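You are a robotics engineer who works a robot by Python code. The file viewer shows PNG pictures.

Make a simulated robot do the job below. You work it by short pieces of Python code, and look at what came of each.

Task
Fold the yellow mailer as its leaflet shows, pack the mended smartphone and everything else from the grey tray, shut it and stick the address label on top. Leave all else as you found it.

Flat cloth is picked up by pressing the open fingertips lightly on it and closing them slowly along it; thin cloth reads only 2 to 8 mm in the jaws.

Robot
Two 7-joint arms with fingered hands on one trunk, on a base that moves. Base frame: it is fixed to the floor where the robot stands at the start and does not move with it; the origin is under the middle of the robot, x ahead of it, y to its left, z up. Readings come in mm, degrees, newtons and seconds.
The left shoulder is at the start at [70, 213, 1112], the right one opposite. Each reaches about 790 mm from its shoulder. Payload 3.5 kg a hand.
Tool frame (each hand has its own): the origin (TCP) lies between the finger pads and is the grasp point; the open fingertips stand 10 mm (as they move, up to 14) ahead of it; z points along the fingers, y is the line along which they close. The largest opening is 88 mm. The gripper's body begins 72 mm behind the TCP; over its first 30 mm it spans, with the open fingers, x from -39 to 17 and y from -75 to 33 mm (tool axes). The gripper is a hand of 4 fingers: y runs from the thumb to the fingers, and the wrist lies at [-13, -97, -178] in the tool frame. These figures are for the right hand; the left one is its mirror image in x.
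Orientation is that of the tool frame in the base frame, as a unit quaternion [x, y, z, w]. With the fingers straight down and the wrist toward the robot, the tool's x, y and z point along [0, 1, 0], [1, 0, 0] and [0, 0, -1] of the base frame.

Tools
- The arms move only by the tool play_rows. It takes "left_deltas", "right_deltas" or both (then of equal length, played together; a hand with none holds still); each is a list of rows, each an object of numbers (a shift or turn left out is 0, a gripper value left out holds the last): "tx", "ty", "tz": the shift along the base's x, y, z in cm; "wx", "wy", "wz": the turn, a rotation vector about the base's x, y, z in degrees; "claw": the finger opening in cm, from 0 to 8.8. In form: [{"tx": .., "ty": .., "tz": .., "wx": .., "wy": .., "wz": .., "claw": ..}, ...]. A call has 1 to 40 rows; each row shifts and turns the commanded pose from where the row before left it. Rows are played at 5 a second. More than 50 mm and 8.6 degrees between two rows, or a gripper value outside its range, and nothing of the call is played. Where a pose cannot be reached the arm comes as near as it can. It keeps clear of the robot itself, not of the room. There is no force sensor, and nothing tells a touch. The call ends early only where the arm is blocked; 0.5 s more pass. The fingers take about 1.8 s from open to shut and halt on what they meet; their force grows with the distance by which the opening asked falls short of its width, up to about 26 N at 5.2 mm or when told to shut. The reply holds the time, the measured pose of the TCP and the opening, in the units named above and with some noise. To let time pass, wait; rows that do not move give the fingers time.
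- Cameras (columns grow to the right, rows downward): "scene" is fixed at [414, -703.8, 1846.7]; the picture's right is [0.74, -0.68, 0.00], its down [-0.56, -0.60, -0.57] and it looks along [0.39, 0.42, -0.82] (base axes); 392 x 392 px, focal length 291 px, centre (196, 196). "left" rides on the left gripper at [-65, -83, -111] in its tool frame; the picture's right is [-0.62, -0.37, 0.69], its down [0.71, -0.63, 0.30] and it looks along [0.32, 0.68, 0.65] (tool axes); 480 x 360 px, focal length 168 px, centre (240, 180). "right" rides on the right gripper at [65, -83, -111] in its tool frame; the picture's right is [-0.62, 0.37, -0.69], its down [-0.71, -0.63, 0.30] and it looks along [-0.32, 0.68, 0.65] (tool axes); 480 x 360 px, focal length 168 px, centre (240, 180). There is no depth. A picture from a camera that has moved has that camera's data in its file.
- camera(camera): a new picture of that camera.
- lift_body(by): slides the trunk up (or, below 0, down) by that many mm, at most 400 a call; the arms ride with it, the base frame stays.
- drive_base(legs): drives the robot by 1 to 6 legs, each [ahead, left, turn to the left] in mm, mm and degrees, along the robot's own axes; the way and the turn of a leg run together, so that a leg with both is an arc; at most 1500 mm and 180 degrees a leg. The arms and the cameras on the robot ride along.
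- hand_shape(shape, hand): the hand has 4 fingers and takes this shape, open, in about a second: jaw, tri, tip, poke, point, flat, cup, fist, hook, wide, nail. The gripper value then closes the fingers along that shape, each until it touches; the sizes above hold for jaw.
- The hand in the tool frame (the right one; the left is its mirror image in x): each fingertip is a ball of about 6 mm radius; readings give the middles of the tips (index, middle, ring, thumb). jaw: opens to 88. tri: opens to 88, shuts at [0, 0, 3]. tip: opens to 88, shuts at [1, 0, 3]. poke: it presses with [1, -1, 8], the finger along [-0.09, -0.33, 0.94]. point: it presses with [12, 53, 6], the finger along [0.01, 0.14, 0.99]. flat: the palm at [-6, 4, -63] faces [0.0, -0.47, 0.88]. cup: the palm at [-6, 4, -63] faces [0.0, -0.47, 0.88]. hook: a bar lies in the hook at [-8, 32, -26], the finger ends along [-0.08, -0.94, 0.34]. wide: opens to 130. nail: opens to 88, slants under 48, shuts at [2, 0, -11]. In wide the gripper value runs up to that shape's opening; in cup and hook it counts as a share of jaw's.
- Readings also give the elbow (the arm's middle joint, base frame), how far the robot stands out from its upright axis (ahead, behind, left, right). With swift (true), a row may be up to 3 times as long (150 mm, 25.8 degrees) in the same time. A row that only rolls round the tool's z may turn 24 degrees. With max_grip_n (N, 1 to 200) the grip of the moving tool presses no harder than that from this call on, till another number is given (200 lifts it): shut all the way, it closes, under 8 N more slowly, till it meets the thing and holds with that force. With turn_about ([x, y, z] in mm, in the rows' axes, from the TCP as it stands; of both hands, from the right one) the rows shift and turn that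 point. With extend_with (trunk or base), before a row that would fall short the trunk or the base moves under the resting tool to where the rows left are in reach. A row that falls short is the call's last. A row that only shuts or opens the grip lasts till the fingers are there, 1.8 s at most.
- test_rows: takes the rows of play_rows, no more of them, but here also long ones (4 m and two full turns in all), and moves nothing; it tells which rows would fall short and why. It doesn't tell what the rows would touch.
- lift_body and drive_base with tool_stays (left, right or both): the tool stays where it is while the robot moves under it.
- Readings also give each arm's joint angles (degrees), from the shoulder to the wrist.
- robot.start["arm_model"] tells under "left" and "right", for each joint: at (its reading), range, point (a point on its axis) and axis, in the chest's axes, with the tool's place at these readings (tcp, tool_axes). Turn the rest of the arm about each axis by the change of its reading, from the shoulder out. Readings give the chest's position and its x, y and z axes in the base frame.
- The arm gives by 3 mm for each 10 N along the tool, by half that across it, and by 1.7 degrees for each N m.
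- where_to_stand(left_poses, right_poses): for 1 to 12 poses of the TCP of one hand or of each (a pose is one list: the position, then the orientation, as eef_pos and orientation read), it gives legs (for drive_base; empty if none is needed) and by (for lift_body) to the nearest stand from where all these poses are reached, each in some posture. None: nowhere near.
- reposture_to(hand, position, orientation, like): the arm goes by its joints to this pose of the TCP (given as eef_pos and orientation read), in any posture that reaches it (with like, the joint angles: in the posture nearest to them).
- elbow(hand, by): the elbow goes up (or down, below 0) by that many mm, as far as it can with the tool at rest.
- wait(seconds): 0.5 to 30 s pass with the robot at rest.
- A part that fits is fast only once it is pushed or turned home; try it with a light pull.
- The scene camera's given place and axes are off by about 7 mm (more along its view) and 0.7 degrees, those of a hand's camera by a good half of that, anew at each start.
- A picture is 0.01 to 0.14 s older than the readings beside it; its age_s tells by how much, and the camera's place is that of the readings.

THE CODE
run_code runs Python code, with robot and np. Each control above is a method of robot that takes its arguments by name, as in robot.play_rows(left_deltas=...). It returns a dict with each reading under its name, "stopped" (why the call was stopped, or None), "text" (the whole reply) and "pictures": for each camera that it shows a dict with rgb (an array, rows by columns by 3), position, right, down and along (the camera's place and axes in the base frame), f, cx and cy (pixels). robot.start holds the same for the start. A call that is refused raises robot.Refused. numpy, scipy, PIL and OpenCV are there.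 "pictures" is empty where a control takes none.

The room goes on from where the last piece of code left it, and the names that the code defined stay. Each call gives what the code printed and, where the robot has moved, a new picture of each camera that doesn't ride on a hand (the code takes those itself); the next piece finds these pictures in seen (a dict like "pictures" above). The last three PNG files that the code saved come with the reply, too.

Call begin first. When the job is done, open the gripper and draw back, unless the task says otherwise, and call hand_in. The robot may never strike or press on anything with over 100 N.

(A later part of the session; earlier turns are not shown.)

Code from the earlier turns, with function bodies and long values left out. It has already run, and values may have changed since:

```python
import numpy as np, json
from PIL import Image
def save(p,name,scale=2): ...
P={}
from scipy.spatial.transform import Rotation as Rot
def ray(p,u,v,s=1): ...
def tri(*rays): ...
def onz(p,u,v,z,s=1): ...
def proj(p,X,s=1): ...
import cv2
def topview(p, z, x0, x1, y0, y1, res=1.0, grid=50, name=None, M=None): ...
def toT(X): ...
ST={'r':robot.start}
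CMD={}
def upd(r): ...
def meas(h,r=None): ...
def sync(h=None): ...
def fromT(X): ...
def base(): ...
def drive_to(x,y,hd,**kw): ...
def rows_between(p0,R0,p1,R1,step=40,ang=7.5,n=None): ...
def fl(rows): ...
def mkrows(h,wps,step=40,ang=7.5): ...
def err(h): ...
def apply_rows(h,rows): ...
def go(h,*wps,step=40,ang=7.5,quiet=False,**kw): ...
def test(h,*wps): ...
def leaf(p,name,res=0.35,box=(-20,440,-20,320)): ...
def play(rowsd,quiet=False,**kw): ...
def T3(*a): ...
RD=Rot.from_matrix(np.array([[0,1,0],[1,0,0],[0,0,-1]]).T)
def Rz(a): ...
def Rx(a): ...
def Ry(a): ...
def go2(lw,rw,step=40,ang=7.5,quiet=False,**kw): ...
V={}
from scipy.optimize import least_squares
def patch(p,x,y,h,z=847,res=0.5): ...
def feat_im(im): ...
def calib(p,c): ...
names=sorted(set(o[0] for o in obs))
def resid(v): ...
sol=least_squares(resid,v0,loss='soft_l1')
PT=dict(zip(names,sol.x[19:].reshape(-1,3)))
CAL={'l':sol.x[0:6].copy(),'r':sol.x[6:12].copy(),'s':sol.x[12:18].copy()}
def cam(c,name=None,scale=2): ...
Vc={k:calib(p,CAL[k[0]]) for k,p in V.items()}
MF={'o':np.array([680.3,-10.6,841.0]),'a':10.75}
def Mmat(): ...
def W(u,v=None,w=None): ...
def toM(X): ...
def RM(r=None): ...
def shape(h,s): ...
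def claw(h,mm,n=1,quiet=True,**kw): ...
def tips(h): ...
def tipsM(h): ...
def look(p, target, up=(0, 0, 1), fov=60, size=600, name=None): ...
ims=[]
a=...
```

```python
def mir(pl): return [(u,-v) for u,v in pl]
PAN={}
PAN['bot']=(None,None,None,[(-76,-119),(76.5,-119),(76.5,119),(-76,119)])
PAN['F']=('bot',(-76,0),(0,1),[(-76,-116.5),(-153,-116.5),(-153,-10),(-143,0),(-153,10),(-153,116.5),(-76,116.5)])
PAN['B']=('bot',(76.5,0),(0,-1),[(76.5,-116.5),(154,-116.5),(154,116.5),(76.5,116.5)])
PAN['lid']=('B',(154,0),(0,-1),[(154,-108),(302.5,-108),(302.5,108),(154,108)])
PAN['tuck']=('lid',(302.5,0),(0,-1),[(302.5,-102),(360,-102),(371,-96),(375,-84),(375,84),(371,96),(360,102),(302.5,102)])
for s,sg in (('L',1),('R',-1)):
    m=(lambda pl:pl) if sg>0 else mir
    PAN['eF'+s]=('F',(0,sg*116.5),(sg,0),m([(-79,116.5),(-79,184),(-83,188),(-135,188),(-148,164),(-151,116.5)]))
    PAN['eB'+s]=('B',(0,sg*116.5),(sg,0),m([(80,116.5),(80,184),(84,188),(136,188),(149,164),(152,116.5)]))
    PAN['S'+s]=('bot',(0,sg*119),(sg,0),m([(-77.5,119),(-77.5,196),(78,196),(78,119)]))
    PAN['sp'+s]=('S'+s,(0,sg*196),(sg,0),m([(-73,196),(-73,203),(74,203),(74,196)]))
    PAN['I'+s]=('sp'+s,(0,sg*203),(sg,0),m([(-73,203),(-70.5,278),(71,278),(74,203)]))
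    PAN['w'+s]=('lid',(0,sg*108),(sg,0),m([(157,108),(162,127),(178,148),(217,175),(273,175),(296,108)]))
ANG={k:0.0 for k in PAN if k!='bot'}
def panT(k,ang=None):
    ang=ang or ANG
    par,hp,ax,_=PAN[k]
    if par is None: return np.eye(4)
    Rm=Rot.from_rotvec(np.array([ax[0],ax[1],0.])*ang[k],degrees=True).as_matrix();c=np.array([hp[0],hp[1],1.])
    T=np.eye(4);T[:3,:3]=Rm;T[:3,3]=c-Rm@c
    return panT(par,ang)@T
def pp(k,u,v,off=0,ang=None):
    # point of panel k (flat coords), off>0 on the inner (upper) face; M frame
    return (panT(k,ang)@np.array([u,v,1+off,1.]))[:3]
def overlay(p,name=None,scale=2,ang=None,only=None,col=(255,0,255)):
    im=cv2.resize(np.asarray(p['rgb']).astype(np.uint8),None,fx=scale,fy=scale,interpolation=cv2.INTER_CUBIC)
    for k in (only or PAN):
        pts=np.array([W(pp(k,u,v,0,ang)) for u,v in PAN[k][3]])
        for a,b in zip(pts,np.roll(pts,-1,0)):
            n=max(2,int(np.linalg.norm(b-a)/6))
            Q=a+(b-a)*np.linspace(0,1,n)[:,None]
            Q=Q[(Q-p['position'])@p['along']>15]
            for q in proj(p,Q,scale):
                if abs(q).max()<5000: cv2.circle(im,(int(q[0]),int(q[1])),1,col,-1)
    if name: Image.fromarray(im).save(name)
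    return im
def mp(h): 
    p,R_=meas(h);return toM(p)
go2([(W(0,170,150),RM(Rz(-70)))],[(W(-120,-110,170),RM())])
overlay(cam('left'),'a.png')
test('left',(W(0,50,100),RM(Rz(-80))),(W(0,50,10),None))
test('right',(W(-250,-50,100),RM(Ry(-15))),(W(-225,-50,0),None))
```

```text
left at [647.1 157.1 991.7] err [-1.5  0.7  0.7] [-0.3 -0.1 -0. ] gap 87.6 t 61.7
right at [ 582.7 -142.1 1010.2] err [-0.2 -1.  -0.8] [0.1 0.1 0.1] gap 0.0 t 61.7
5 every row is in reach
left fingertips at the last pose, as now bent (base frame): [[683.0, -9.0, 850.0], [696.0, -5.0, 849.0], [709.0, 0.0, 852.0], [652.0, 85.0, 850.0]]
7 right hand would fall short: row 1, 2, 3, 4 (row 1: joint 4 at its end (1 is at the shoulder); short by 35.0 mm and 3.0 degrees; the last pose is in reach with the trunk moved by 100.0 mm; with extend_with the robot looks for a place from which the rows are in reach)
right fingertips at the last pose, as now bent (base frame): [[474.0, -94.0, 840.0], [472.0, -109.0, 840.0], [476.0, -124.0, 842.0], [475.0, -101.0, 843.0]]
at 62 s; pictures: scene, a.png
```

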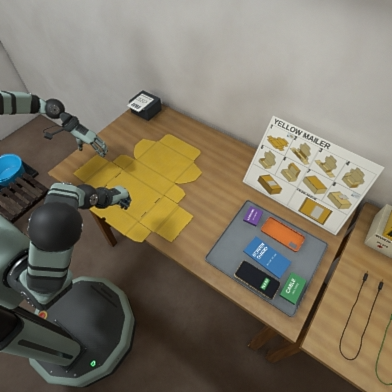

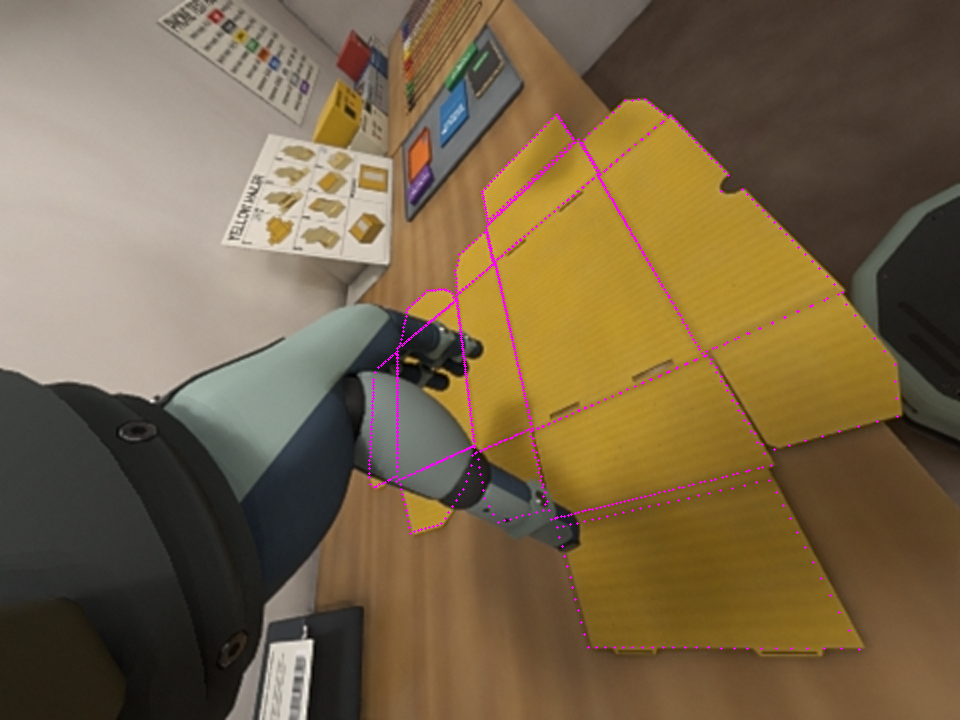

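```python
def settle(t=0.5):
    upd(robot.wait(seconds=t))
def baseM(): b=base();return toM([b[0],b[1],841])[:2],b[2]-MF['a']
def driveM(u,v,hd=0,**kw):
    t=W(u,v,0);r=drive_to(t[0],t[1],MF['a']+hd,**kw);settle();sync();print('baseM',baseM())
def lift(by,**kw):
    r=upd(robot.lift_body(by=by,**kw));settle();sync();print('chest',ST['r']['chest position'],r['stopped'])
lift(80);driveM(-620,0)
go('left',(W(0,50,80),RM(Rz(-80))))
go('left',(W(0,50,20),None),step=20)
def show(h): print(h,'tcpM',mp(h),'cmdM',toM(CMD[h][0]),'tipsM',tipsM(h).round(1).tolist())
show('left')
for w in [15,13,11,9,7]:
    go('left',(W(0,50,w),None),quiet=True);settle();show('left');print(tips('left').tolist())
```

```text
chest [174.5, -88.5, 1193.4] None
base [  69.5 -127.8   11.1] None
baseM (array([-621.9,   -1.2]), np.float64(0.34999999999999964))
left at [670.7  36.7 920.1] err [-0.3 -1.8 -0.9] [ 0.2  0.2 -0.1] gap 87.6 t 68.9
left at [670.4  36.8 860.7] err [-0.6 -1.7 -0.3] [-0.2  0.2 -0.1] gap 87.6 t 69.9
left tcpM [-0.9 48.4 19.7] cmdM [ 0. 50. 20.] tipsM [[2.8, 0.0, 17.9], [16.6, 0.7, 16.5], [30.6, 3.1, 20.0], [-9.3, 98.0, 18.5]]
left tcpM [-1.  49.2 14.8] cmdM [ 0. 50. 15.] tipsM [[2.7, 0.8, 12.9], [16.6, 1.5, 11.6], [30.6, 4.0, 15.1], [-9.6, 98.7, 13.7]]
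[[-4.7, 48.3, 1.9], [9.1, 50.0, 3.2], [23.3, 50.0, -0.3], [0.2, -50.3, 1.1]]
left tcpM [ 0.2 48.9 13. ] cmdM [ 0. 50. 13.] tipsM [[4.0, 0.5, 11.1], [17.9, 1.3, 9.8], [31.8, 3.7, 13.2], [-8.3, 98.5, 11.9]]
[[-4.7, 48.3, 1.9], [9.1, 50.0, 3.2], [23.3, 50.0, -0.3], [0.2, -50.3, 1.1]]
left tcpM [-0.9 48.7 12. ] cmdM [ 0. 50. 11.] tipsM [[2.8, 0.3, 10.2], [16.7, 1.1, 8.9], [30.7, 3.5, 12.4], [-9.4, 98.3, 10.8]]
[[-4.7, 48.3, 1.9], [9.1, 50.0, 3.2], [23.3, 50.0, -0.3], [0.2, -50.3, 1.1]]
left tcpM [ 0.2 47.9  9.9] cmdM [ 0. 50.  9.] tipsM [[4.0, -0.5, 8.4], [17.9, 0.2, 7.2], [31.8, 2.7, 10.8], [-8.3, 97.5, 8.4]]
[[-4.7, 48.3, 1.9], [9.1, 50.0, 3.2], [23.3, 50.0, -0.3], [0.2, -50.3, 1.1]]
left tcpM [ 0.6 47.8  9.5] cmdM [ 0. 50.  7.] tipsM [[4.3, -0.6, 8.4], [18.2, 0.1, 7.2], [32.2, 2.6, 10.8], [-7.8, 97.4, 7.5]]
[[-4.7, 48.3, 1.9], [9.1, 50.0, 3.2], [23.3, 50.0, -0.3], [0.2, -50.3, 1.1]]
at 75 s; pictures: scene
```

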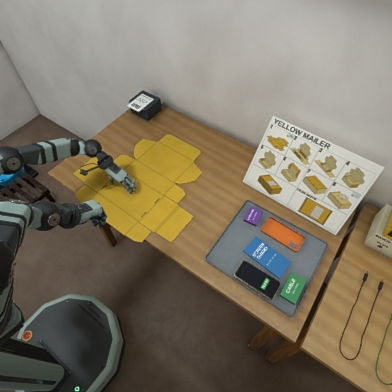

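```python
def tp(tipM,R_,tt): return (W(tipM)-R_.apply(tt),R_)
def A(**k):
    d=dict(ANG);d.update(k);return d
shape('right','flat');print(tips('right'))
TF=tips('right')[1].copy()
Rf=RM(Ry(-20))
wps=[tp((-200,-55,60),Rf,TF),tp((-200,-55,-20),Rf,TF),tp((-141,-55,-20),Rf,TF)]
test('right',*wps)
go('right',*wps,step=25);show('right')
wps=[tp(pp('F',-76-r_,-55,-7,A(F=a)),Rf,TF) for a,r_ in [(0,64),(10,63),(20,62),(30,60),(45,60)]]
go('right',*wps,step=8);show('right');show('left')
overlay(cam('left'),'a.png',ang=A(F=45));overlay(cam('right'),'b.png',ang=A(F=45));
```

```text
[[ 11.2  76.2 -15.9]
 [ -8.5  88.4 -14.1]
 [-27.2  76.8 -14. ]
 [ 35.   44.3 -35.7]]
10 right hand would fall short: row 1, 2, 3, 4, 5, 6, 7, 8 (row 1: joint 4 at its end (1 is at the shoulder); short by 32.0 mm and 3.0 degrees; another posture of the arm reaches the last pose; with extend_with the robot looks for a place from which the rows are in reach)
right fingertips at the last pose, as now bent (base frame): [[536.0, -73.0, 817.0], [552.0, -90.0, 820.0], [544.0, -110.0, 815.0], [496.0, -56.0, 825.0]]
!! right hand out of reach, approached as far as the arm can : row 1 (row 1: joint 4 at its end (1 is at the shoulder); short by 12.0 mm and 1.0 degrees)
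STOPPED None
right at [ 478.6 -188.1 1081.5] err [  5.  -90.9 304. ] [-3.3 19.  -1.5]
Traceback (most recent call last):
  File "code19", line 10, in <module>
    go('right',*wps,step=25);show('right')
    ~~^^^^^^^^^^^^^^^^^^^^^^
  File "code5", line 48, in go
    rows,_=mkrows(h,wps,step,ang);return play({h:rows},quiet,**kw)
                                         ~~~~^^^^^^^^^^^^^^^^^^^^^
  File "code9", line 13, in play
    raise RuntimeError('move fell short')
RuntimeError: move fell short
at 77 s; pictures: scene
```

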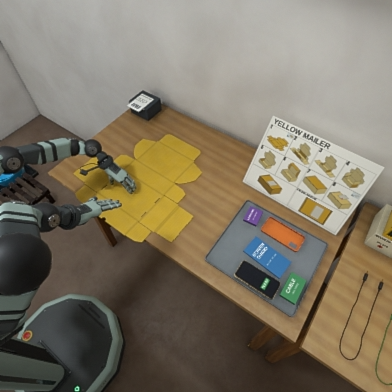

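```python
AM=robot.start['arm_model']
def fk(h,q):
    m=AM[h];T=np.eye(4);pts=[]
    for i in range(7):
        ax=np.array(m['axis'][i]);ax=ax/np.linalg.norm(ax);c=np.array(m['point'][i])
        pts.append(T[:3,:3]@c+T[:3,3])
        Rm=Rot.from_rotvec(ax*np.radians(q[i]-m['at'][i])).as_matrix()
        X=np.eye(4);X[:3,:3]=Rm;X[:3,3]=c-Rm@c;T=T@X
    return T[:3,:3]@np.array(m['tcp'])+T[:3,3],T[:3,:3]@np.array(m['tool_axes']).T,np.array(pts)
def chest(): return np.array(ST['r']['chest position']),np.array(ST['r']['chest axes']).T
def joints(h): return np.array(ST['r'][h+'_joint angles'])
def ik(h,p,R_,q0,ch=None,wreg=0.02):
    c,Ax=ch or chest();pl=Ax.T@(np.array(p)-c);Rl=Ax.T@R_.as_matrix();rg=np.array(AM[h]['range'])
    def f(q):
        a,b,_=fk(h,q);return np.concatenate([a-pl,3*Rot.from_matrix(b@Rl.T).as_rotvec(degrees=True),wreg*(q-q0)])
    s=least_squares(f,np.clip(q0,rg[:,0]+2.1,rg[:,1]-2.1),bounds=(rg[:,0]+2,rg[:,1]-2))
    e=np.linalg.norm(s.fun[:6]);pts=fk(h,s.x)[2]@Ax.T+c
    return s.x,e,toM(pts[3]),np.minimum(s.x-rg[:,0],rg[:,1]-s.x).min()
def ikall(h,p,R_,ch=None,n=12):
    rg=np.array(AM[h]['range']);rs=np.random.RandomState(0);out=[]
    for i in range(n):
        q,e,el,mg=ik(h,p,R_,rg[:,0]+(rg[:,1]-rg[:,0])*(0.15+0.7*rs.rand(7)),ch)
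        if e<2: out.append((mg,q,el))
    out.sort(key=lambda x:-x[0]);return out
for h in ['left','right']:
    c,Ax=chest();a,b,pts=fk(h,joints(h));print(h,joints(h),Ax@a+c-meas(h)[0],toM(pts@Ax.T+c).round(0).tolist())
def checked(d,**kw):
    n=max(len(v) for v in d.values())
    r=robot.test_rows(**{h+'_deltas':(v+[{'tx':0.0}]*(n-len(v)))[:40] for h,v in d.items()})
    if 'would fall short' in r['text']:
        print(r['text']);raise RuntimeError('not in reach; nothing moved')
def go(h,*wps,step=40,ang=7.5,quiet=False,chk=True,**kw):
    rows,_=mkrows(h,wps,step,ang)
    for i in range(0,len(rows),40):
        if chk: checked({h:rows[i:i+40]})
        r=play({h:rows[i:i+40]},quiet or i+40<len(rows),**kw)
    return r
def go2(lw,rw,step=40,ang=7.5,quiet=False,chk=True,**kw):
    d={}
    if lw: d['left']=mkrows('left',lw,step,ang)[0]
    if rw: d['right']=mkrows('right',rw,step,ang)[0]
    if chk: checked(d)
    return play(d,quiet,**kw)
for mg,q,el in ikall('right',*tp((-200,-55,-20),Rf,TF)): print(round(mg),q,el)
```

```text
left [ 86.6   1.2  15.   30.5 -33.5 -45.6 -56.9] [-1.7  0.1  0.2] [[-552.0, 144.0, 350.0], [-553.0, 211.0, 350.0], [-464.0, 214.0, 345.0], [-260.0, 211.0, 305.0], [-59.0, 194.0, 208.0], [-7.0, 149.0, 186.0], [-1.0, 115.0, 143.0]]
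right [156.2  26.9  52.6 143.9  57.1   2.1  19.3] [-2.4  0.2 -1.9] [[-551.0, -147.0, 350.0], [-551.0, -214.0, 350.0], [-519.0, -254.0, 422.0], [-424.0, -327.0, 593.0], [-375.0, -144.0, 474.0], [-333.0, -146.0, 415.0], [-299.0, -147.0, 372.0]]
12 [ 68.2  14.6  45.7 120.6   8.3 102.7 -39.2] [-288.3 -267.8  223.1]
12 [ 73.6   8.1  34.4 120.5 -13.8 102.8 -48.4] [-275.1 -238.7  243.9]
12 [ 64.7  17.2  51.7 120.4  19.2 103.  -34.6] [-297.3 -278.9  210.4]
12 [ 75.1   5.2  30.3 120.3 -22.3 103.1 -52. ] [-272.  -225.3  250. ]
12 [ 63.5  17.9  53.6 120.3  22.6 103.1 -33.2] [-300.5 -281.9  206.2]
11 [ 76.8   0.6  24.6 119.8 -34.4 103.8 -57. ] [-269.6 -204.5  256.9]
9 [ 78.4  -7.9  15.4 118.5 -54.3 105.9 -64.8] [-271.4 -165.3  263.9]
at 77 s; pictures: none, as the robot has not moved
```

```python
TF=np.array([-8.5,88.4,-14.1]);print(tips('right'))
Rf=RM(Ry(-15))
wps=[tp((-130,-55,100),RM(),TF),tp((-185,-55,50),Rf,TF),tp((-185,-55,-22),Rf,TF),tp((-141,-55,-22),Rf,TF)]
go('right',*wps,step=25);show('right');print(joints('right'))
overlay(cam('left'),'a.png');overlay(cam('right'),'b.png');
```

```text
[[  9.1  75.5 -14.6]
 [ -9.   87.3 -12.8]
 [-27.3  82.6 -20.5]
 [ 35.2  48.  -39.2]]
right hand would fall short: row 11, 12 (row 11: the arm would meet the robot's body; short by 16.0 mm and 3.0 degrees; another posture of the arm reaches the last pose; with extend_with the robot looks for a place from which the rows are in reach)
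right fingertips at the last pose, as now bent (base frame): [[538.0, -75.0, 815.0], [551.0, -91.0, 816.0], [549.0, -110.0, 821.0], [498.0, -56.0, 831.0]]
Traceback (most recent call last):
  File "code21", line 5, in <module>
    go('right',*wps,step=25);show('right');print(joints('right'))
    ~~^^^^^^^^^^^^^^^^^^^^^^
  File "code20", line 36, in go
    if chk: checked({h:rows[i:i+40]})
            ~~~~~~~^^^^^^^^^^^^^^^^^^
  File "code20", line 32, in checked
    print(r['text']);raise RuntimeError('not in reach; nothing moved')
                     ^^^^^^^^^^^^^^^^^^^^^^^^^^^^^^^^^^^^^^^^^^^^^^^^^
RuntimeError: not in reach; nothing moved
at 77 s; pictures: scene
```

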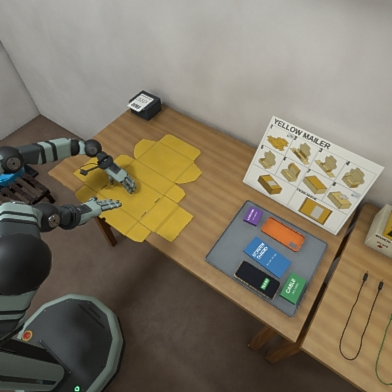

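```python
go('left',(W(0,50,50),None))
lift(-130,tool_stays='left');driveM(-665,0,tool_stays='left')
shape('right','point');settle();print(tips('right'));settle();print(tips('right'))
TP=tips('right')[0].copy()
show('left');show('right');print(joints('left'),joints('right'))
Rf=RM(Ry(-35))
wps=[tp((-185,-75,50),Rf,TP),tp((-185,-75,-26),Rf,TP),tp((-139,-75,-26),Rf,TP)]
test('right',*wps)
test('left',(W(0,50,7),None))
```

```text
left at [669.4  34.4 890.7] err [-1.6 -4.1 -0.3] [-0. -0. -0.] gap 87.9 t 77.6
chest [73.0, -128.5, 1063.7] None
base [  30.6 -136.6   10.3] None
baseM (array([-661.7,   -2.6]), np.float64(-0.4499999999999993))
[[ 11.2  48.8   3.1]
 [ -7.5  -5.7 -48.1]
 [-21.3  -8.2 -53.9]
 [ 15.3  26.3 -21.7]]
[[ 11.2  48.8   3.1]
 [ -7.5  -5.7 -48.1]
 [-21.3  -8.2 -53.9]
 [ 15.3  26.3 -21.7]]
left tcpM [ 0.9 47.3 48.8] cmdM [ 0.9 47.2 48.8] tipsM [[4.8, -1.1, 46.9], [18.6, -0.4, 45.6], [32.6, 2.1, 49.0], [-7.7, 96.8, 47.7]]
right tcpM [-274.8 -138.   109.9] cmdM [-274.7 -138.   110. ] tipsM [[-225.6, -128.5, 107.3], [-281.3, -145.2, 157.9], [-284.3, -158.9, 163.7], [-248.2, -123.6, 131.9]]
[ 94.8  -2.1  33.7  11.7  -9.9 -74.5 -67.5] [155.8  27.2  53.  144.1  57.7   2.3  19.4]
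8 right hand would fall short: row 1, 2, 3, 4, 5, 6 (row 1: joint 4 at its end (1 is at the shoulder); short by 19.0 mm and 6.0 degrees; another posture of the arm reaches the last pose; with extend_with the robot looks for a place from which the rows are in reach)
right fingertips at the last pose, as now bent (base frame): [[557.0, -110.0, 815.0], [489.0, -143.0, 825.0], [487.0, -156.0, 828.0], [525.0, -112.0, 822.0]]
1 every row is in reach
left fingertips at the last pose, as now bent (base frame): [[683.0, -9.0, 848.0], [696.0, -5.0, 847.0], [710.0, 0.0, 850.0], [653.0, 85.0, 849.0]]
at 86 s; pictures: scene
```

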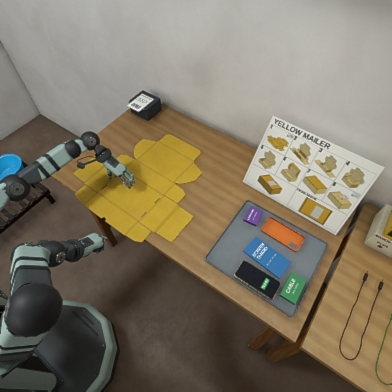

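```python
go('left',(W(0,50,20),None),(W(0,50,7),None),step=10);show('left')
wps=[tp((-190,-70,50),RM(),TP),tp((-190,-70,-28),RM(),TP),tp((-190,-70,-30),Rf,TP),tp((-139,-70,-30),Rf,TP)]
go('right',*wps,step=25);show('right');print(joints('right'))
overlay(cam('left'),'a.png');overlay(cam('right'),'b.png');
```

```text
left at [670.8  38.8 851.5] err [-0.2  0.3  3.5] [-0.2 -0.2 -0.1] gap 87.4 t 87.0
left tcpM [-0.1 50.3 10.5] cmdM [ 0. 50.  7.] tipsM [[3.6, 1.9, 8.8], [17.5, 2.6, 7.5], [31.5, 5.1, 11.0], [-8.6, 99.9, 9.2]]
right hand would fall short: row 12, 13 (row 12: the arm can't take that pose from this posture; short by 6.0 mm and 7.0 degrees; another posture of the arm reaches the last pose; with extend_with the robot looks for a place from which the rows are in reach)
right fingertips at the last pose, as now bent (base frame): [[557.0, -105.0, 811.0], [488.0, -138.0, 821.0], [486.0, -151.0, 824.0], [524.0, -107.0, 818.0]]
Traceback (most recent call last):
  File "code23", line 4, in <module>
    go('right',*wps,step=25);show('right');print(joints('right'))
    ~~^^^^^^^^^^^^^^^^^^^^^^
  File "code20", line 36, in go
    if chk: checked({h:rows[i:i+40]})
            ~~~~~~~^^^^^^^^^^^^^^^^^^
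  File "code20", line 32, in checked
    print(r['text']);raise RuntimeError('not in reach; nothing moved')
                     ^^^^^^^^^^^^^^^^^^^^^^^^^^^^^^^^^^^^^^^^^^^^^^^^^
RuntimeError: not in reach; nothing moved
at 87 s; pictures: scene
```

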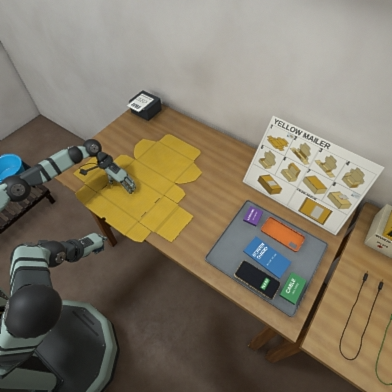

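```python
def elbow(h,by):
    r=upd(robot.elbow(hand=h,by=by));print('elbow',toM(r[h+'_elbow']),joints(h),r['stopped'])
go('right',tp((-190,-70,50),RM(),TP),tp((-190,-70,-28),RM(),TP),step=25)
print(joints('right'),toM(ST['r']['right_elbow']))
elbow('right',-250)
Rf=RM(Ry(-50))
test('right',tp((-190,-70,-28),Rf,TP),tp((-139,-70,-28),Rf,TP))
for mg,q,el in ikall('right',*tp((-190,-70,-28),Rf,TP)): print(round(mg),q,el)
```

```text
right at [ 462.  -135.7  815.1] err [ 1.2 -0.8 -1. ] [-0.2  0.1  0.1] gap 0.0 t 89.3
[128.3   6.7  46.2 130.9  53.5  25.7  24.8] [-348.5 -228.5  385.6]
elbow [-317.6 -291.9  286.1] [105.7  20.5  72.9 129.4  84.   30.9  20. ] None
8 right hand would fall short: row 3, 4, 5, 6 (row 3: the arm would meet the robot's body; short by 3.0 mm and 3.0 degrees; another posture of the arm reaches the last pose; with extend_with the robot looks for a place from which the rows are in reach)
right fingertips at the last pose, as now bent (base frame): [[557.0, -105.0, 813.0], [488.0, -138.0, 803.0], [485.0, -151.0, 805.0], [523.0, -108.0, 811.0]]
at 91 s; pictures: scene
```

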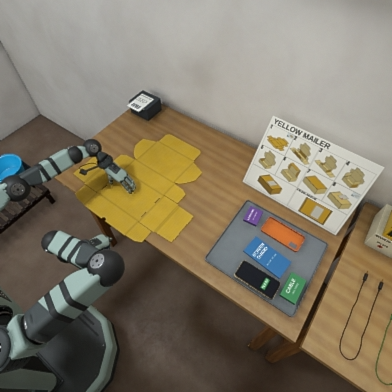

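```python
go('right',(W(-260,-90,-22),None),step=25)
shape('right','flat');settle();print(tips('right'));settle();print(tips('right'))
TF=tips('right')[1].copy()
Rf=RM(Ry(-10))
test('right',tp((-175,-70,-26),Rf,TF),tp((-139,-70,-26),Rf,TF),*[tp(pp('F',-76-r_,-70,-7,A(F=a)),Rf,TF) for a,r_ in [(0,64),(30,60),(60,60),(90,60),(130,60)]]);show('right')
```

```text
right at [ 441.1 -147.3  818.5] err [-0.6  0.2 -0.5] [-0.2  0.1  0. ] gap 0.0 t 91.9
[[ 10.1  81.2 -20.6]
 [ -8.9  88.9 -16.2]
 [-26.9  81.8 -19.9]
 [ 34.3  47.6 -38.8]]
[[  9.7  81.5 -21.5]
 [ -9.1  91.  -18.4]
 [-26.9  81.8 -19.9]
 [ 34.3  47.6 -38.8]]
8 every row is in reach
right fingertips at the last pose, as now bent (base frame): [[639.0, -70.0, 893.0], [652.0, -87.0, 891.0], [646.0, -106.0, 892.0], [598.0, -53.0, 904.0]]
right tcpM [-260.4  -89.9  -22.5] cmdM [-260.  -90.  -22.] tipsM [[-178.9, -79.9, -1.2], [-169.4, -98.7, -4.2], [-178.5, -116.5, -2.6], [-212.8, -55.3, 16.1]]
at 94 s; pictures: scene
```

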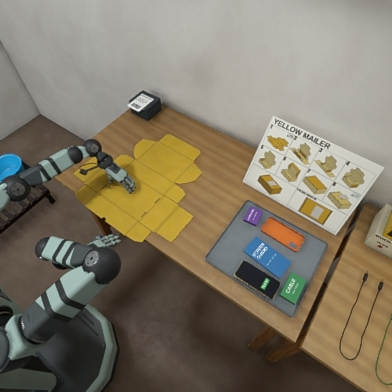

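```python
settle(1);TF=tips('right')[1].copy();print(TF)
go('right',tp((-175,-70,-26),Rf,TF),tp((-139,-70,-26),Rf,TF),step=15);show('right')
wps=[tp(pp('F',-76-r_,-70,-7,A(F=a)),Rf,TF) for a,r_ in [(0,64),(10,63),(20,62),(30,60),(45,60)]]
go('right',*wps,step=8);show('right');show('left')
overlay(cam('left'),'a.png',ang=A(F=45));overlay(cam('right'),'b.png',ang=A(F=45));
```

```text
[ -9.1  91.  -18.4]
right at [ 469.8 -111.   781.2] err [-0.4  1.5  0.1] [-0.2  0.2  0.1] gap 0.0 t 96.7
right tcpM [-225.5  -59.4  -59.8] cmdM [-225.4  -60.9  -59.9] tipsM [[-148.9, -49.5, -24.8], [-139.0, -68.3, -26.2], [-148.3, -86.1, -26.3], [-185.4, -25.1, -13.0]]
right at [ 482.9 -109.   843.4] err [-2.6  0.6 -2.2] [ 0.1  0.5 -0.1] gap 0.0 t 99.4
right tcpM [-212.3  -59.9    2.4] cmdM [-209.8  -60.9    4.6] tipsM [[-137.6, -50.9, 33.3], [-129.0, -68.8, 32.1], [-135.0, -86.9, 35.5], [-171.9, -25.9, 49.2]]
left tcpM [ 1.4 50.  14.4] cmdM [ 0. 50.  7.] tipsM [[5.5, 1.7, 12.9], [20.9, 1.4, 11.7], [33.3, 5.1, 15.4], [-7.6, 99.5, 12.8]]
at 99 s; pictures: scene, a.png, b.png
```

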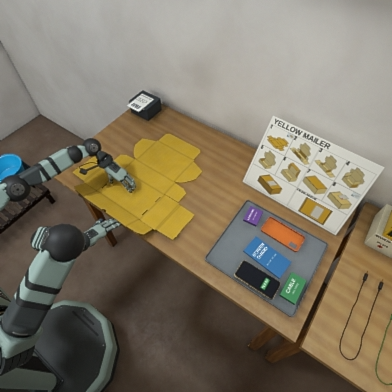

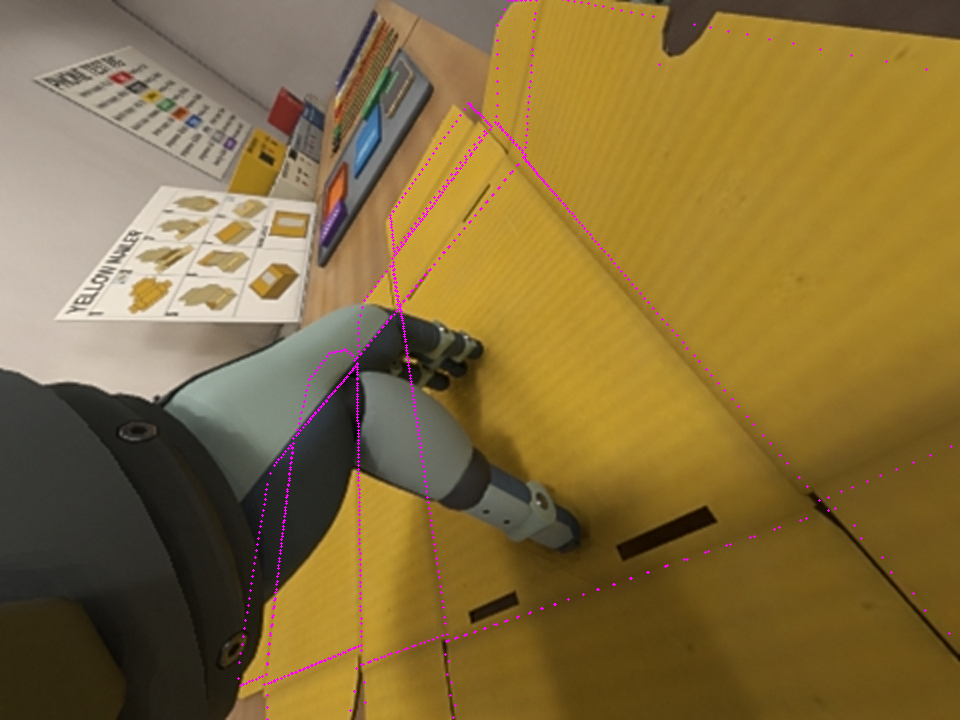

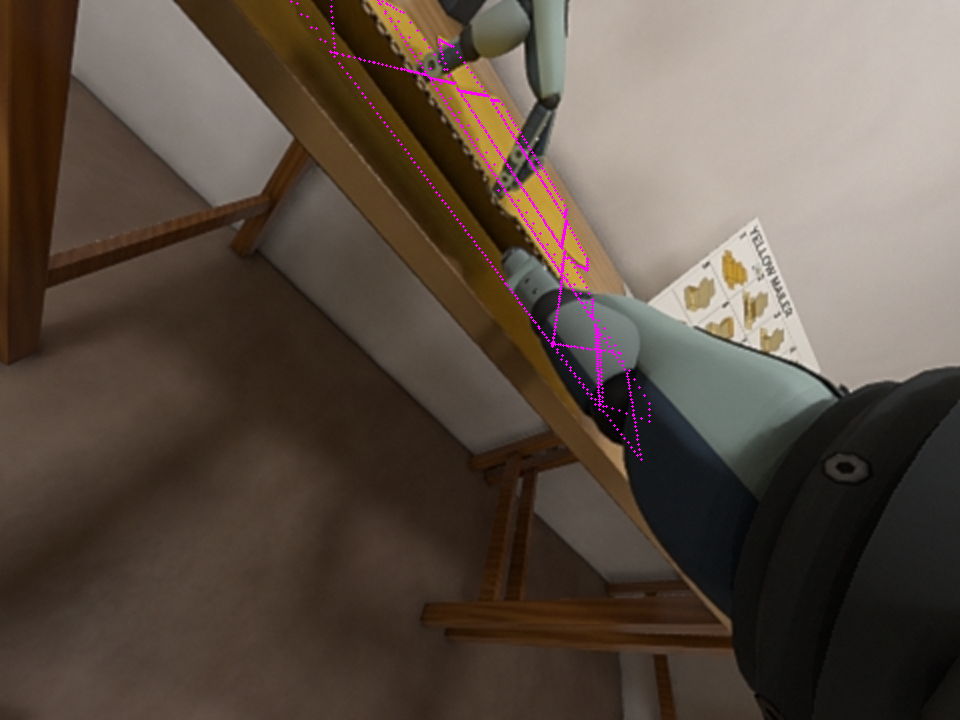

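```python
wps=[tp(pp('F',-76-r_,-70,-7,A(F=a)),Rf,TF) for a,r_ in [(55,60),(65,60),(75,60)]]
go('right',*wps,step=5);show('right');show('left')
wps=[tp(pp('F',-76-r_,-70,-7,A(F=a)),Rf,TF) for a,r_ in [(85,60),(95,60)]]
go('right',*wps,step=5);show('right');show('left')
overlay(cam('left'),'a.png',ang=A(F=90));overlay(cam('right'),'b.png',ang=A(F=90));
```

```text
right at [ 508.5 -105.5  861.4] err [-1.7 -0.6 -2.8] [-0.1  0.8 -0.2] gap 0.0 t 101.7
right tcpM [-186.5  -61.2   20.4] cmdM [-184.7  -60.9   23.2] tipsM [[-111.3, -52.0, 51.9], [-102.0, -71.9, 48.3], [-109.0, -88.3, 53.1], [-145.8, -27.2, 66.9]]
left tcpM [ 2.7 50.1 16.6] cmdM [ 0. 50.  7.] tipsM [[6.8, 1.7, 15.1], [19.7, 1.8, 13.9], [34.7, 5.1, 17.6], [-6.4, 98.4, 14.4]]
right at [ 528.2 -101.3  867.3] err [-2.2 -0.2 -1.2] [-0.2  0.7 -0.2] gap 0.0 t 103.4
right tcpM [-166.3  -60.7   26.3] cmdM [-164.2  -60.9   27.5] tipsM [[-91.7, -51.2, 56.9], [-81.0, -70.0, 59.0], [-88.9, -87.8, 59.2], [-125.7, -26.7, 72.8]]
left tcpM [ 1.6 49.7 14.3] cmdM [ 0. 50.  7.] tipsM [[5.8, 1.3, 12.9], [19.8, 3.1, 12.1], [33.6, 4.7, 15.4], [-8.5, 95.5, 12.7]]
at 104 s; pictures: scene, a.png, b.png
```

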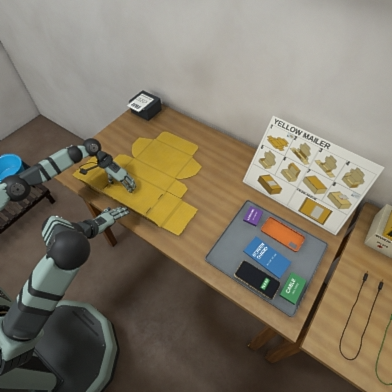

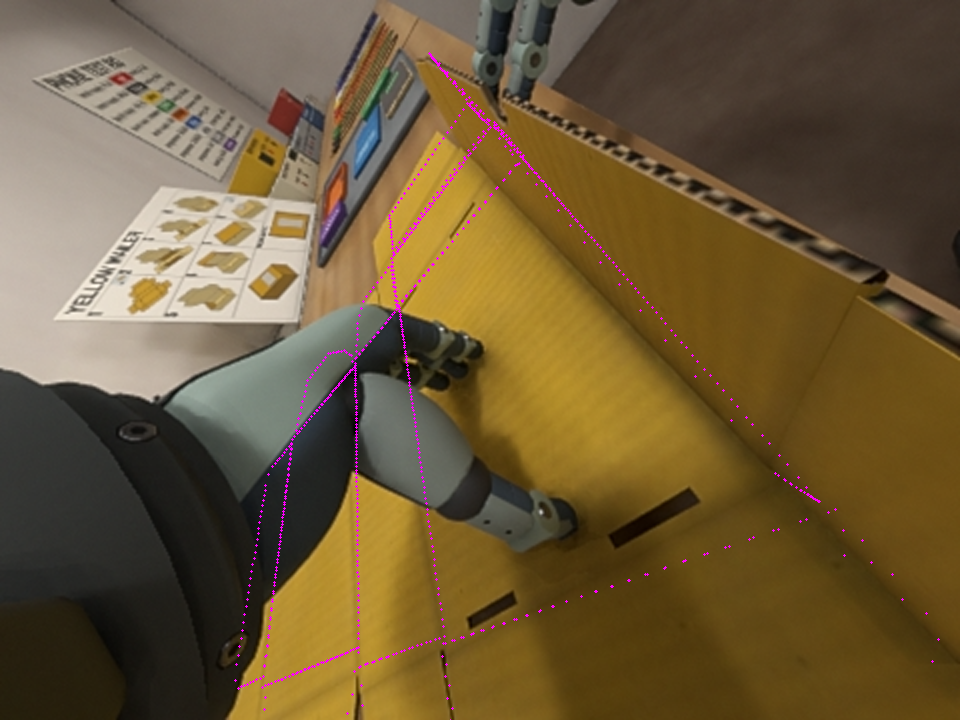

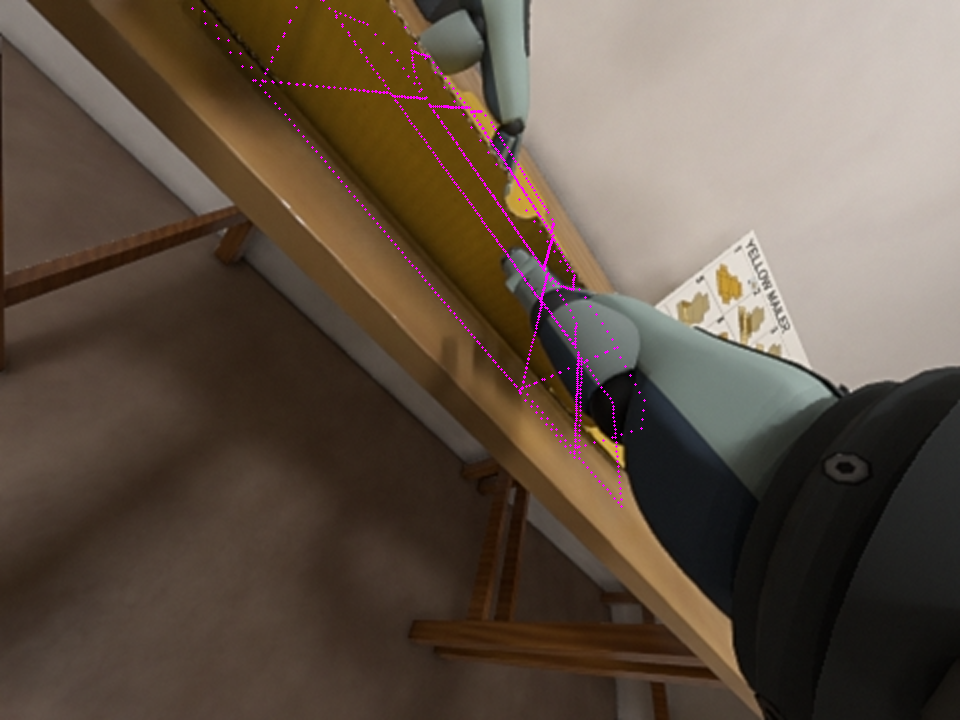

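```python
go('right',tp((-150,-70,60),Rf,TF),step=8);show('left')
p=cam('left');overlay(p,'a.png',ang=A(F=60));overlay(cam('right'),'b.png',ang=A(F=60));
topview(p,1.5,-120,160,-200,200,0.4,20,'c.png',Mmat());
```

```text
right at [ 458.7 -112.2  868.6] err [-0.7  2.3  1.5] [0.1 0.1 0.2] gap 0.0 t 106.6
left tcpM [-0.3 50.9 11.5] cmdM [ 0. 50.  7.] tipsM [[3.5, 2.5, 10.0], [17.3, 4.4, 8.2], [31.4, 5.7, 12.3], [-8.6, 99.9, 10.4]]
at 107 s; pictures: scene, a.png, b.png, c.png
```

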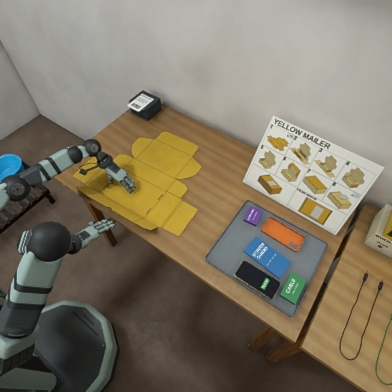

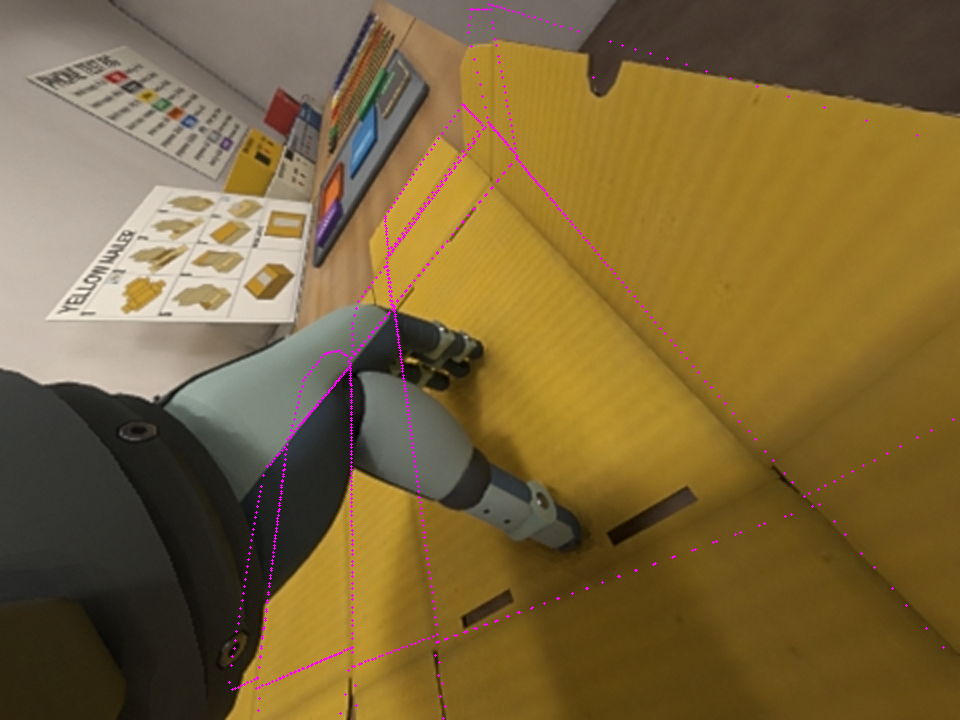

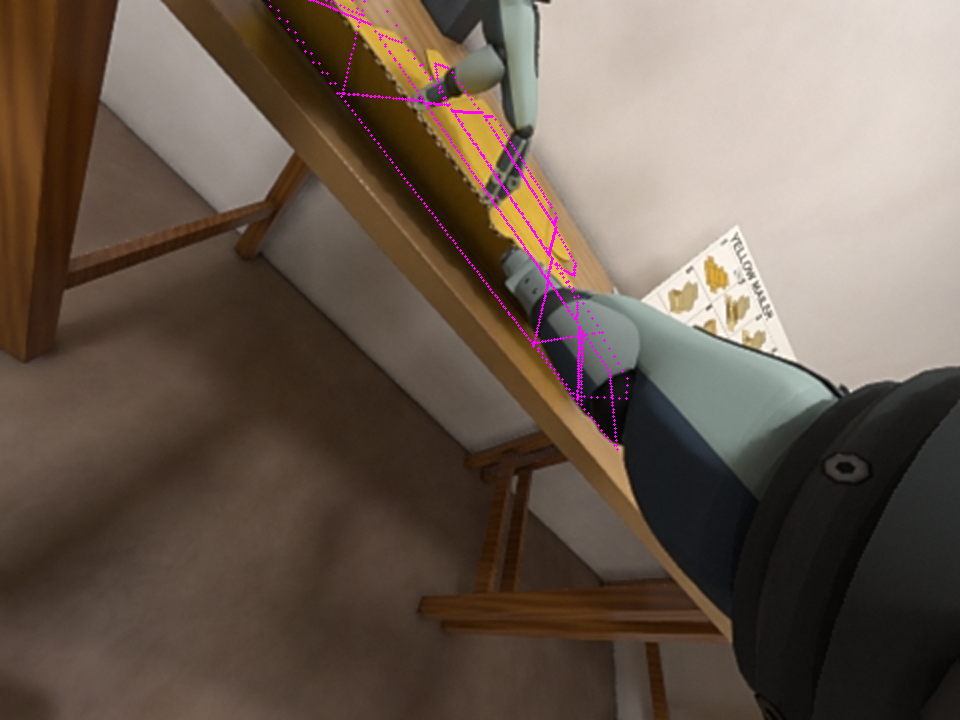

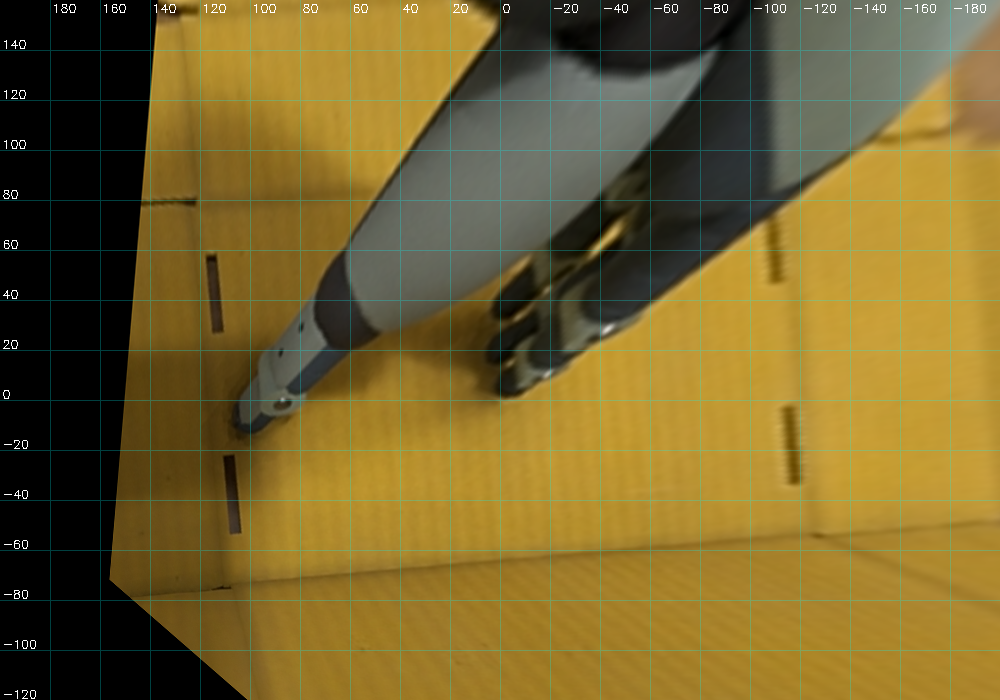

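```python
def fit(cl,free=(),pose=True,verbose=True):
    # cl: (pic, px, py, scale, panel, u, v)
    free=list(free);v0=np.array([MF['o'][0],MF['o'][1],MF['a']]+[ANG[k] for k in free]);v00=v0.copy()
    def f(v):
        if pose: MF['o'][:2]=v[:2];MF['a']=v[2]
        for k,x in zip(free,v[3:]): ANG[k]=x
        return np.concatenate([np.concatenate([(proj(p,W(pp(k,u,vv)),s)-[x,y])/s for p,x,y,s,k,u,vv in cl]),0.002*(v-v00)])
    s=least_squares(f,v0);r=f(s.x)
    if verbose: print('MF',MF,{k:round(float(ANG[k]),1) for k in free},'res px',r[:2*len(cl)])
ANG['F']=60
fit([(p,653,516,2,'bot',-40,112.5),(p,488,609,2,'bot',40.5,112.5),(p,461,225,2,'bot',-40,-112.5),(p,600,96,2,'F',-143,0),(p,497,41,2,'F',-153,-116.5)],['F'])
show('left');show('right')
Rf=RM(Ry(-5));TF=tips('right')[1].copy();print(TF)
go('right',tp((-150,25,50),Rf,TF),step=25)
wps=[tp(pp('F',-76-r_,25,-7,A(F=a)),Rf,TF) for a,r_ in [(60,56),(80,56),(100,56),(120,56)]]
go('right',*wps,step=6);show('right');show('left')
overlay(cam('left'),'a.png',ang=A(F=115))
go('right',tp((-110,25,56),Rf,TF),step=8)
overlay(cam('left'),'b.png',ang=A(F=90));
```

```text
MF {'o': array([693.2,  -9.2, 841. ]), 'a': np.float64(16.473704918396034)} {'F': 41.5} res px [-1.4 -0.1  0.1  0.9 -0.1  0.9  0.9 -1.5 -1.2 -0.3]
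left tcpM [-8.  52.9 11.5] cmdM [-7.8 52.1  7. ] tipsM [[-9.0, 4.4, 10.0], [4.9, 5.0, 8.2], [19.0, 4.9, 12.3], [-11.3, 102.5, 10.4]]
right tcpM [-254.1  -32.3   27.6] cmdM [-254.1  -34.7   26.1] tipsM [[-178.3, -28.5, 59.1], [-173.1, -49.6, 54.5], [-179.9, -66.6, 61.2], [-211.0, -2.3, 74.6]]
[ -9.4  85.7 -12.4]
right at [458.8 -41.  872.2] err [0.  1.7 1. ] [-0.2 -0.   0.1] gap 0.0 t 107.7
right at [550.8 -14.  873.7] err [ 0.   1.4 -0.5] [0.1 0.2 0. ] gap 0.0 t 112.0
right tcpM [-137.9   35.8   32.7] cmdM [-138.4   34.4   33.2] tipsM [[-59.9, 45.6, 58.7], [-49.1, 26.3, 59.4], [-57.9, 7.9, 58.7], [-94.0, 69.8, 76.1]]
left tcpM [-7.6 53.  11.5] cmdM [-7.8 52.1  7. ] tipsM [[-8.5, 4.5, 10.1], [5.4, 4.0, 8.1], [19.6, 5.0, 12.4], [-11.0, 102.6, 10.3]]
right at [498.3 -31.2 876.9] err [ 1.2  0.1 -0.3] [0. 0. 0.] gap 0.0 t 114.5
at 115 s; pictures: scene, a.png, b.png
```

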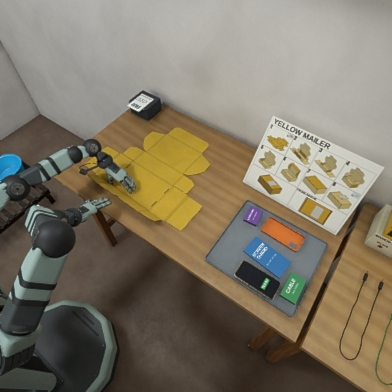

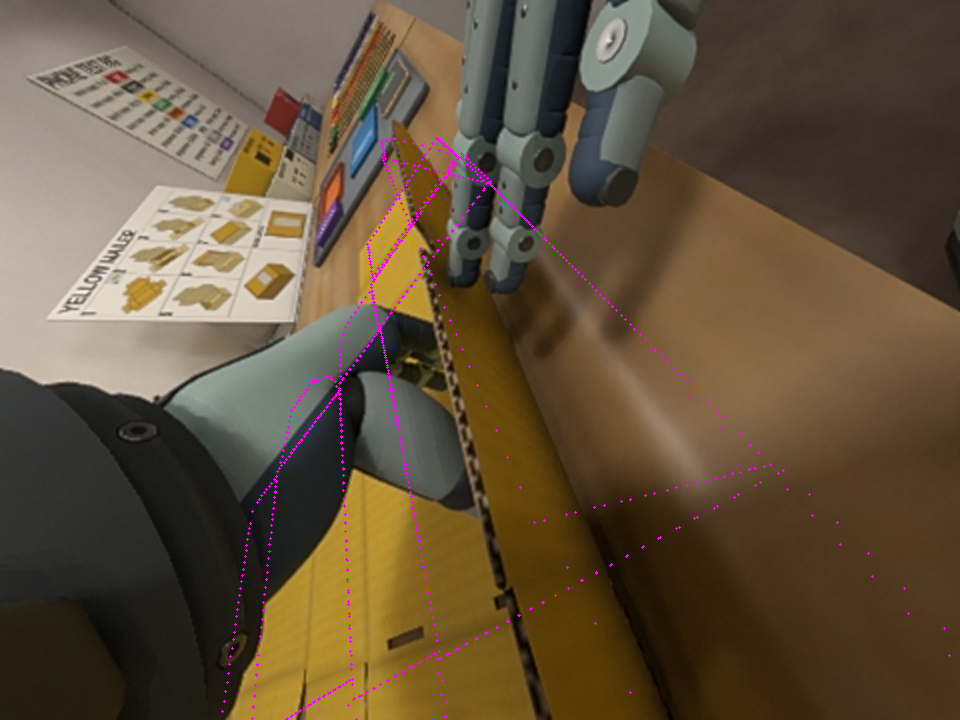

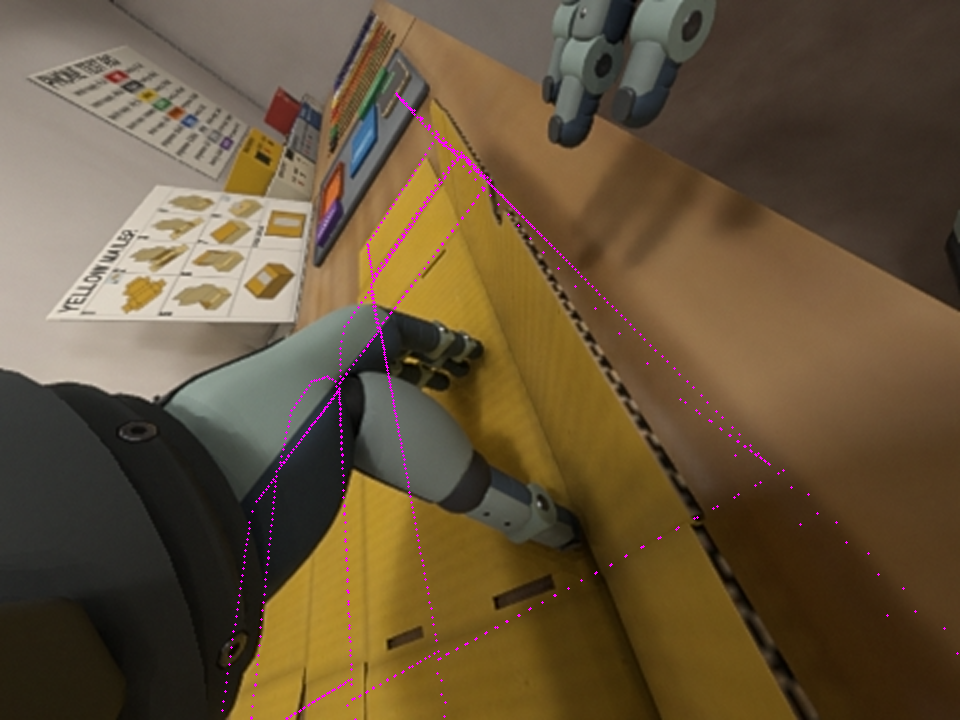

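```python
p=P['left'];ANG['F']=70
fit([(p,524,592,2,'bot',-40,112.5),(p,406,637,2,'bot',40.5,112.5),(p,433,263,2,'bot',-40,-112.5),(p,498,219,2,'F',-143,0),(p,697,519,2,'F',-153,116.5)],['F'])
show('left');show('right');print(baseM())
overlay(p,'a.png');overlay(cam('scene'),'b.png',3);
```

```text
MF {'o': array([739.9,   1.6, 841. ]), 'a': np.float64(10.429284534575904)} {'F': 50.1} res px [-0.3 -0.  -0.4  0.2  0.4  0.4 -0.4 -0.7  0.1  0. ]
left tcpM [-61.1  49.9  11.3] cmdM [-61.1  48.8   7. ] tipsM [[-56.9, 1.5, 9.8], [-43.0, 2.5, 7.8], [-29.1, 5.0, 12.0], [-69.7, 98.8, 10.2]]
right tcpM [-243.6   11.5   35.9] cmdM [-244.7   11.6   36.2] tipsM [[-167.0, 29.5, 62.1], [-153.8, 12.5, 61.6], [-161.2, -7.8, 62.2], [-203.5, 50.0, 79.3]]
(array([-722.6,   -7.5]), np.float64(-0.12928453457590372))
at 115 s; pictures: a.png, b.png
```

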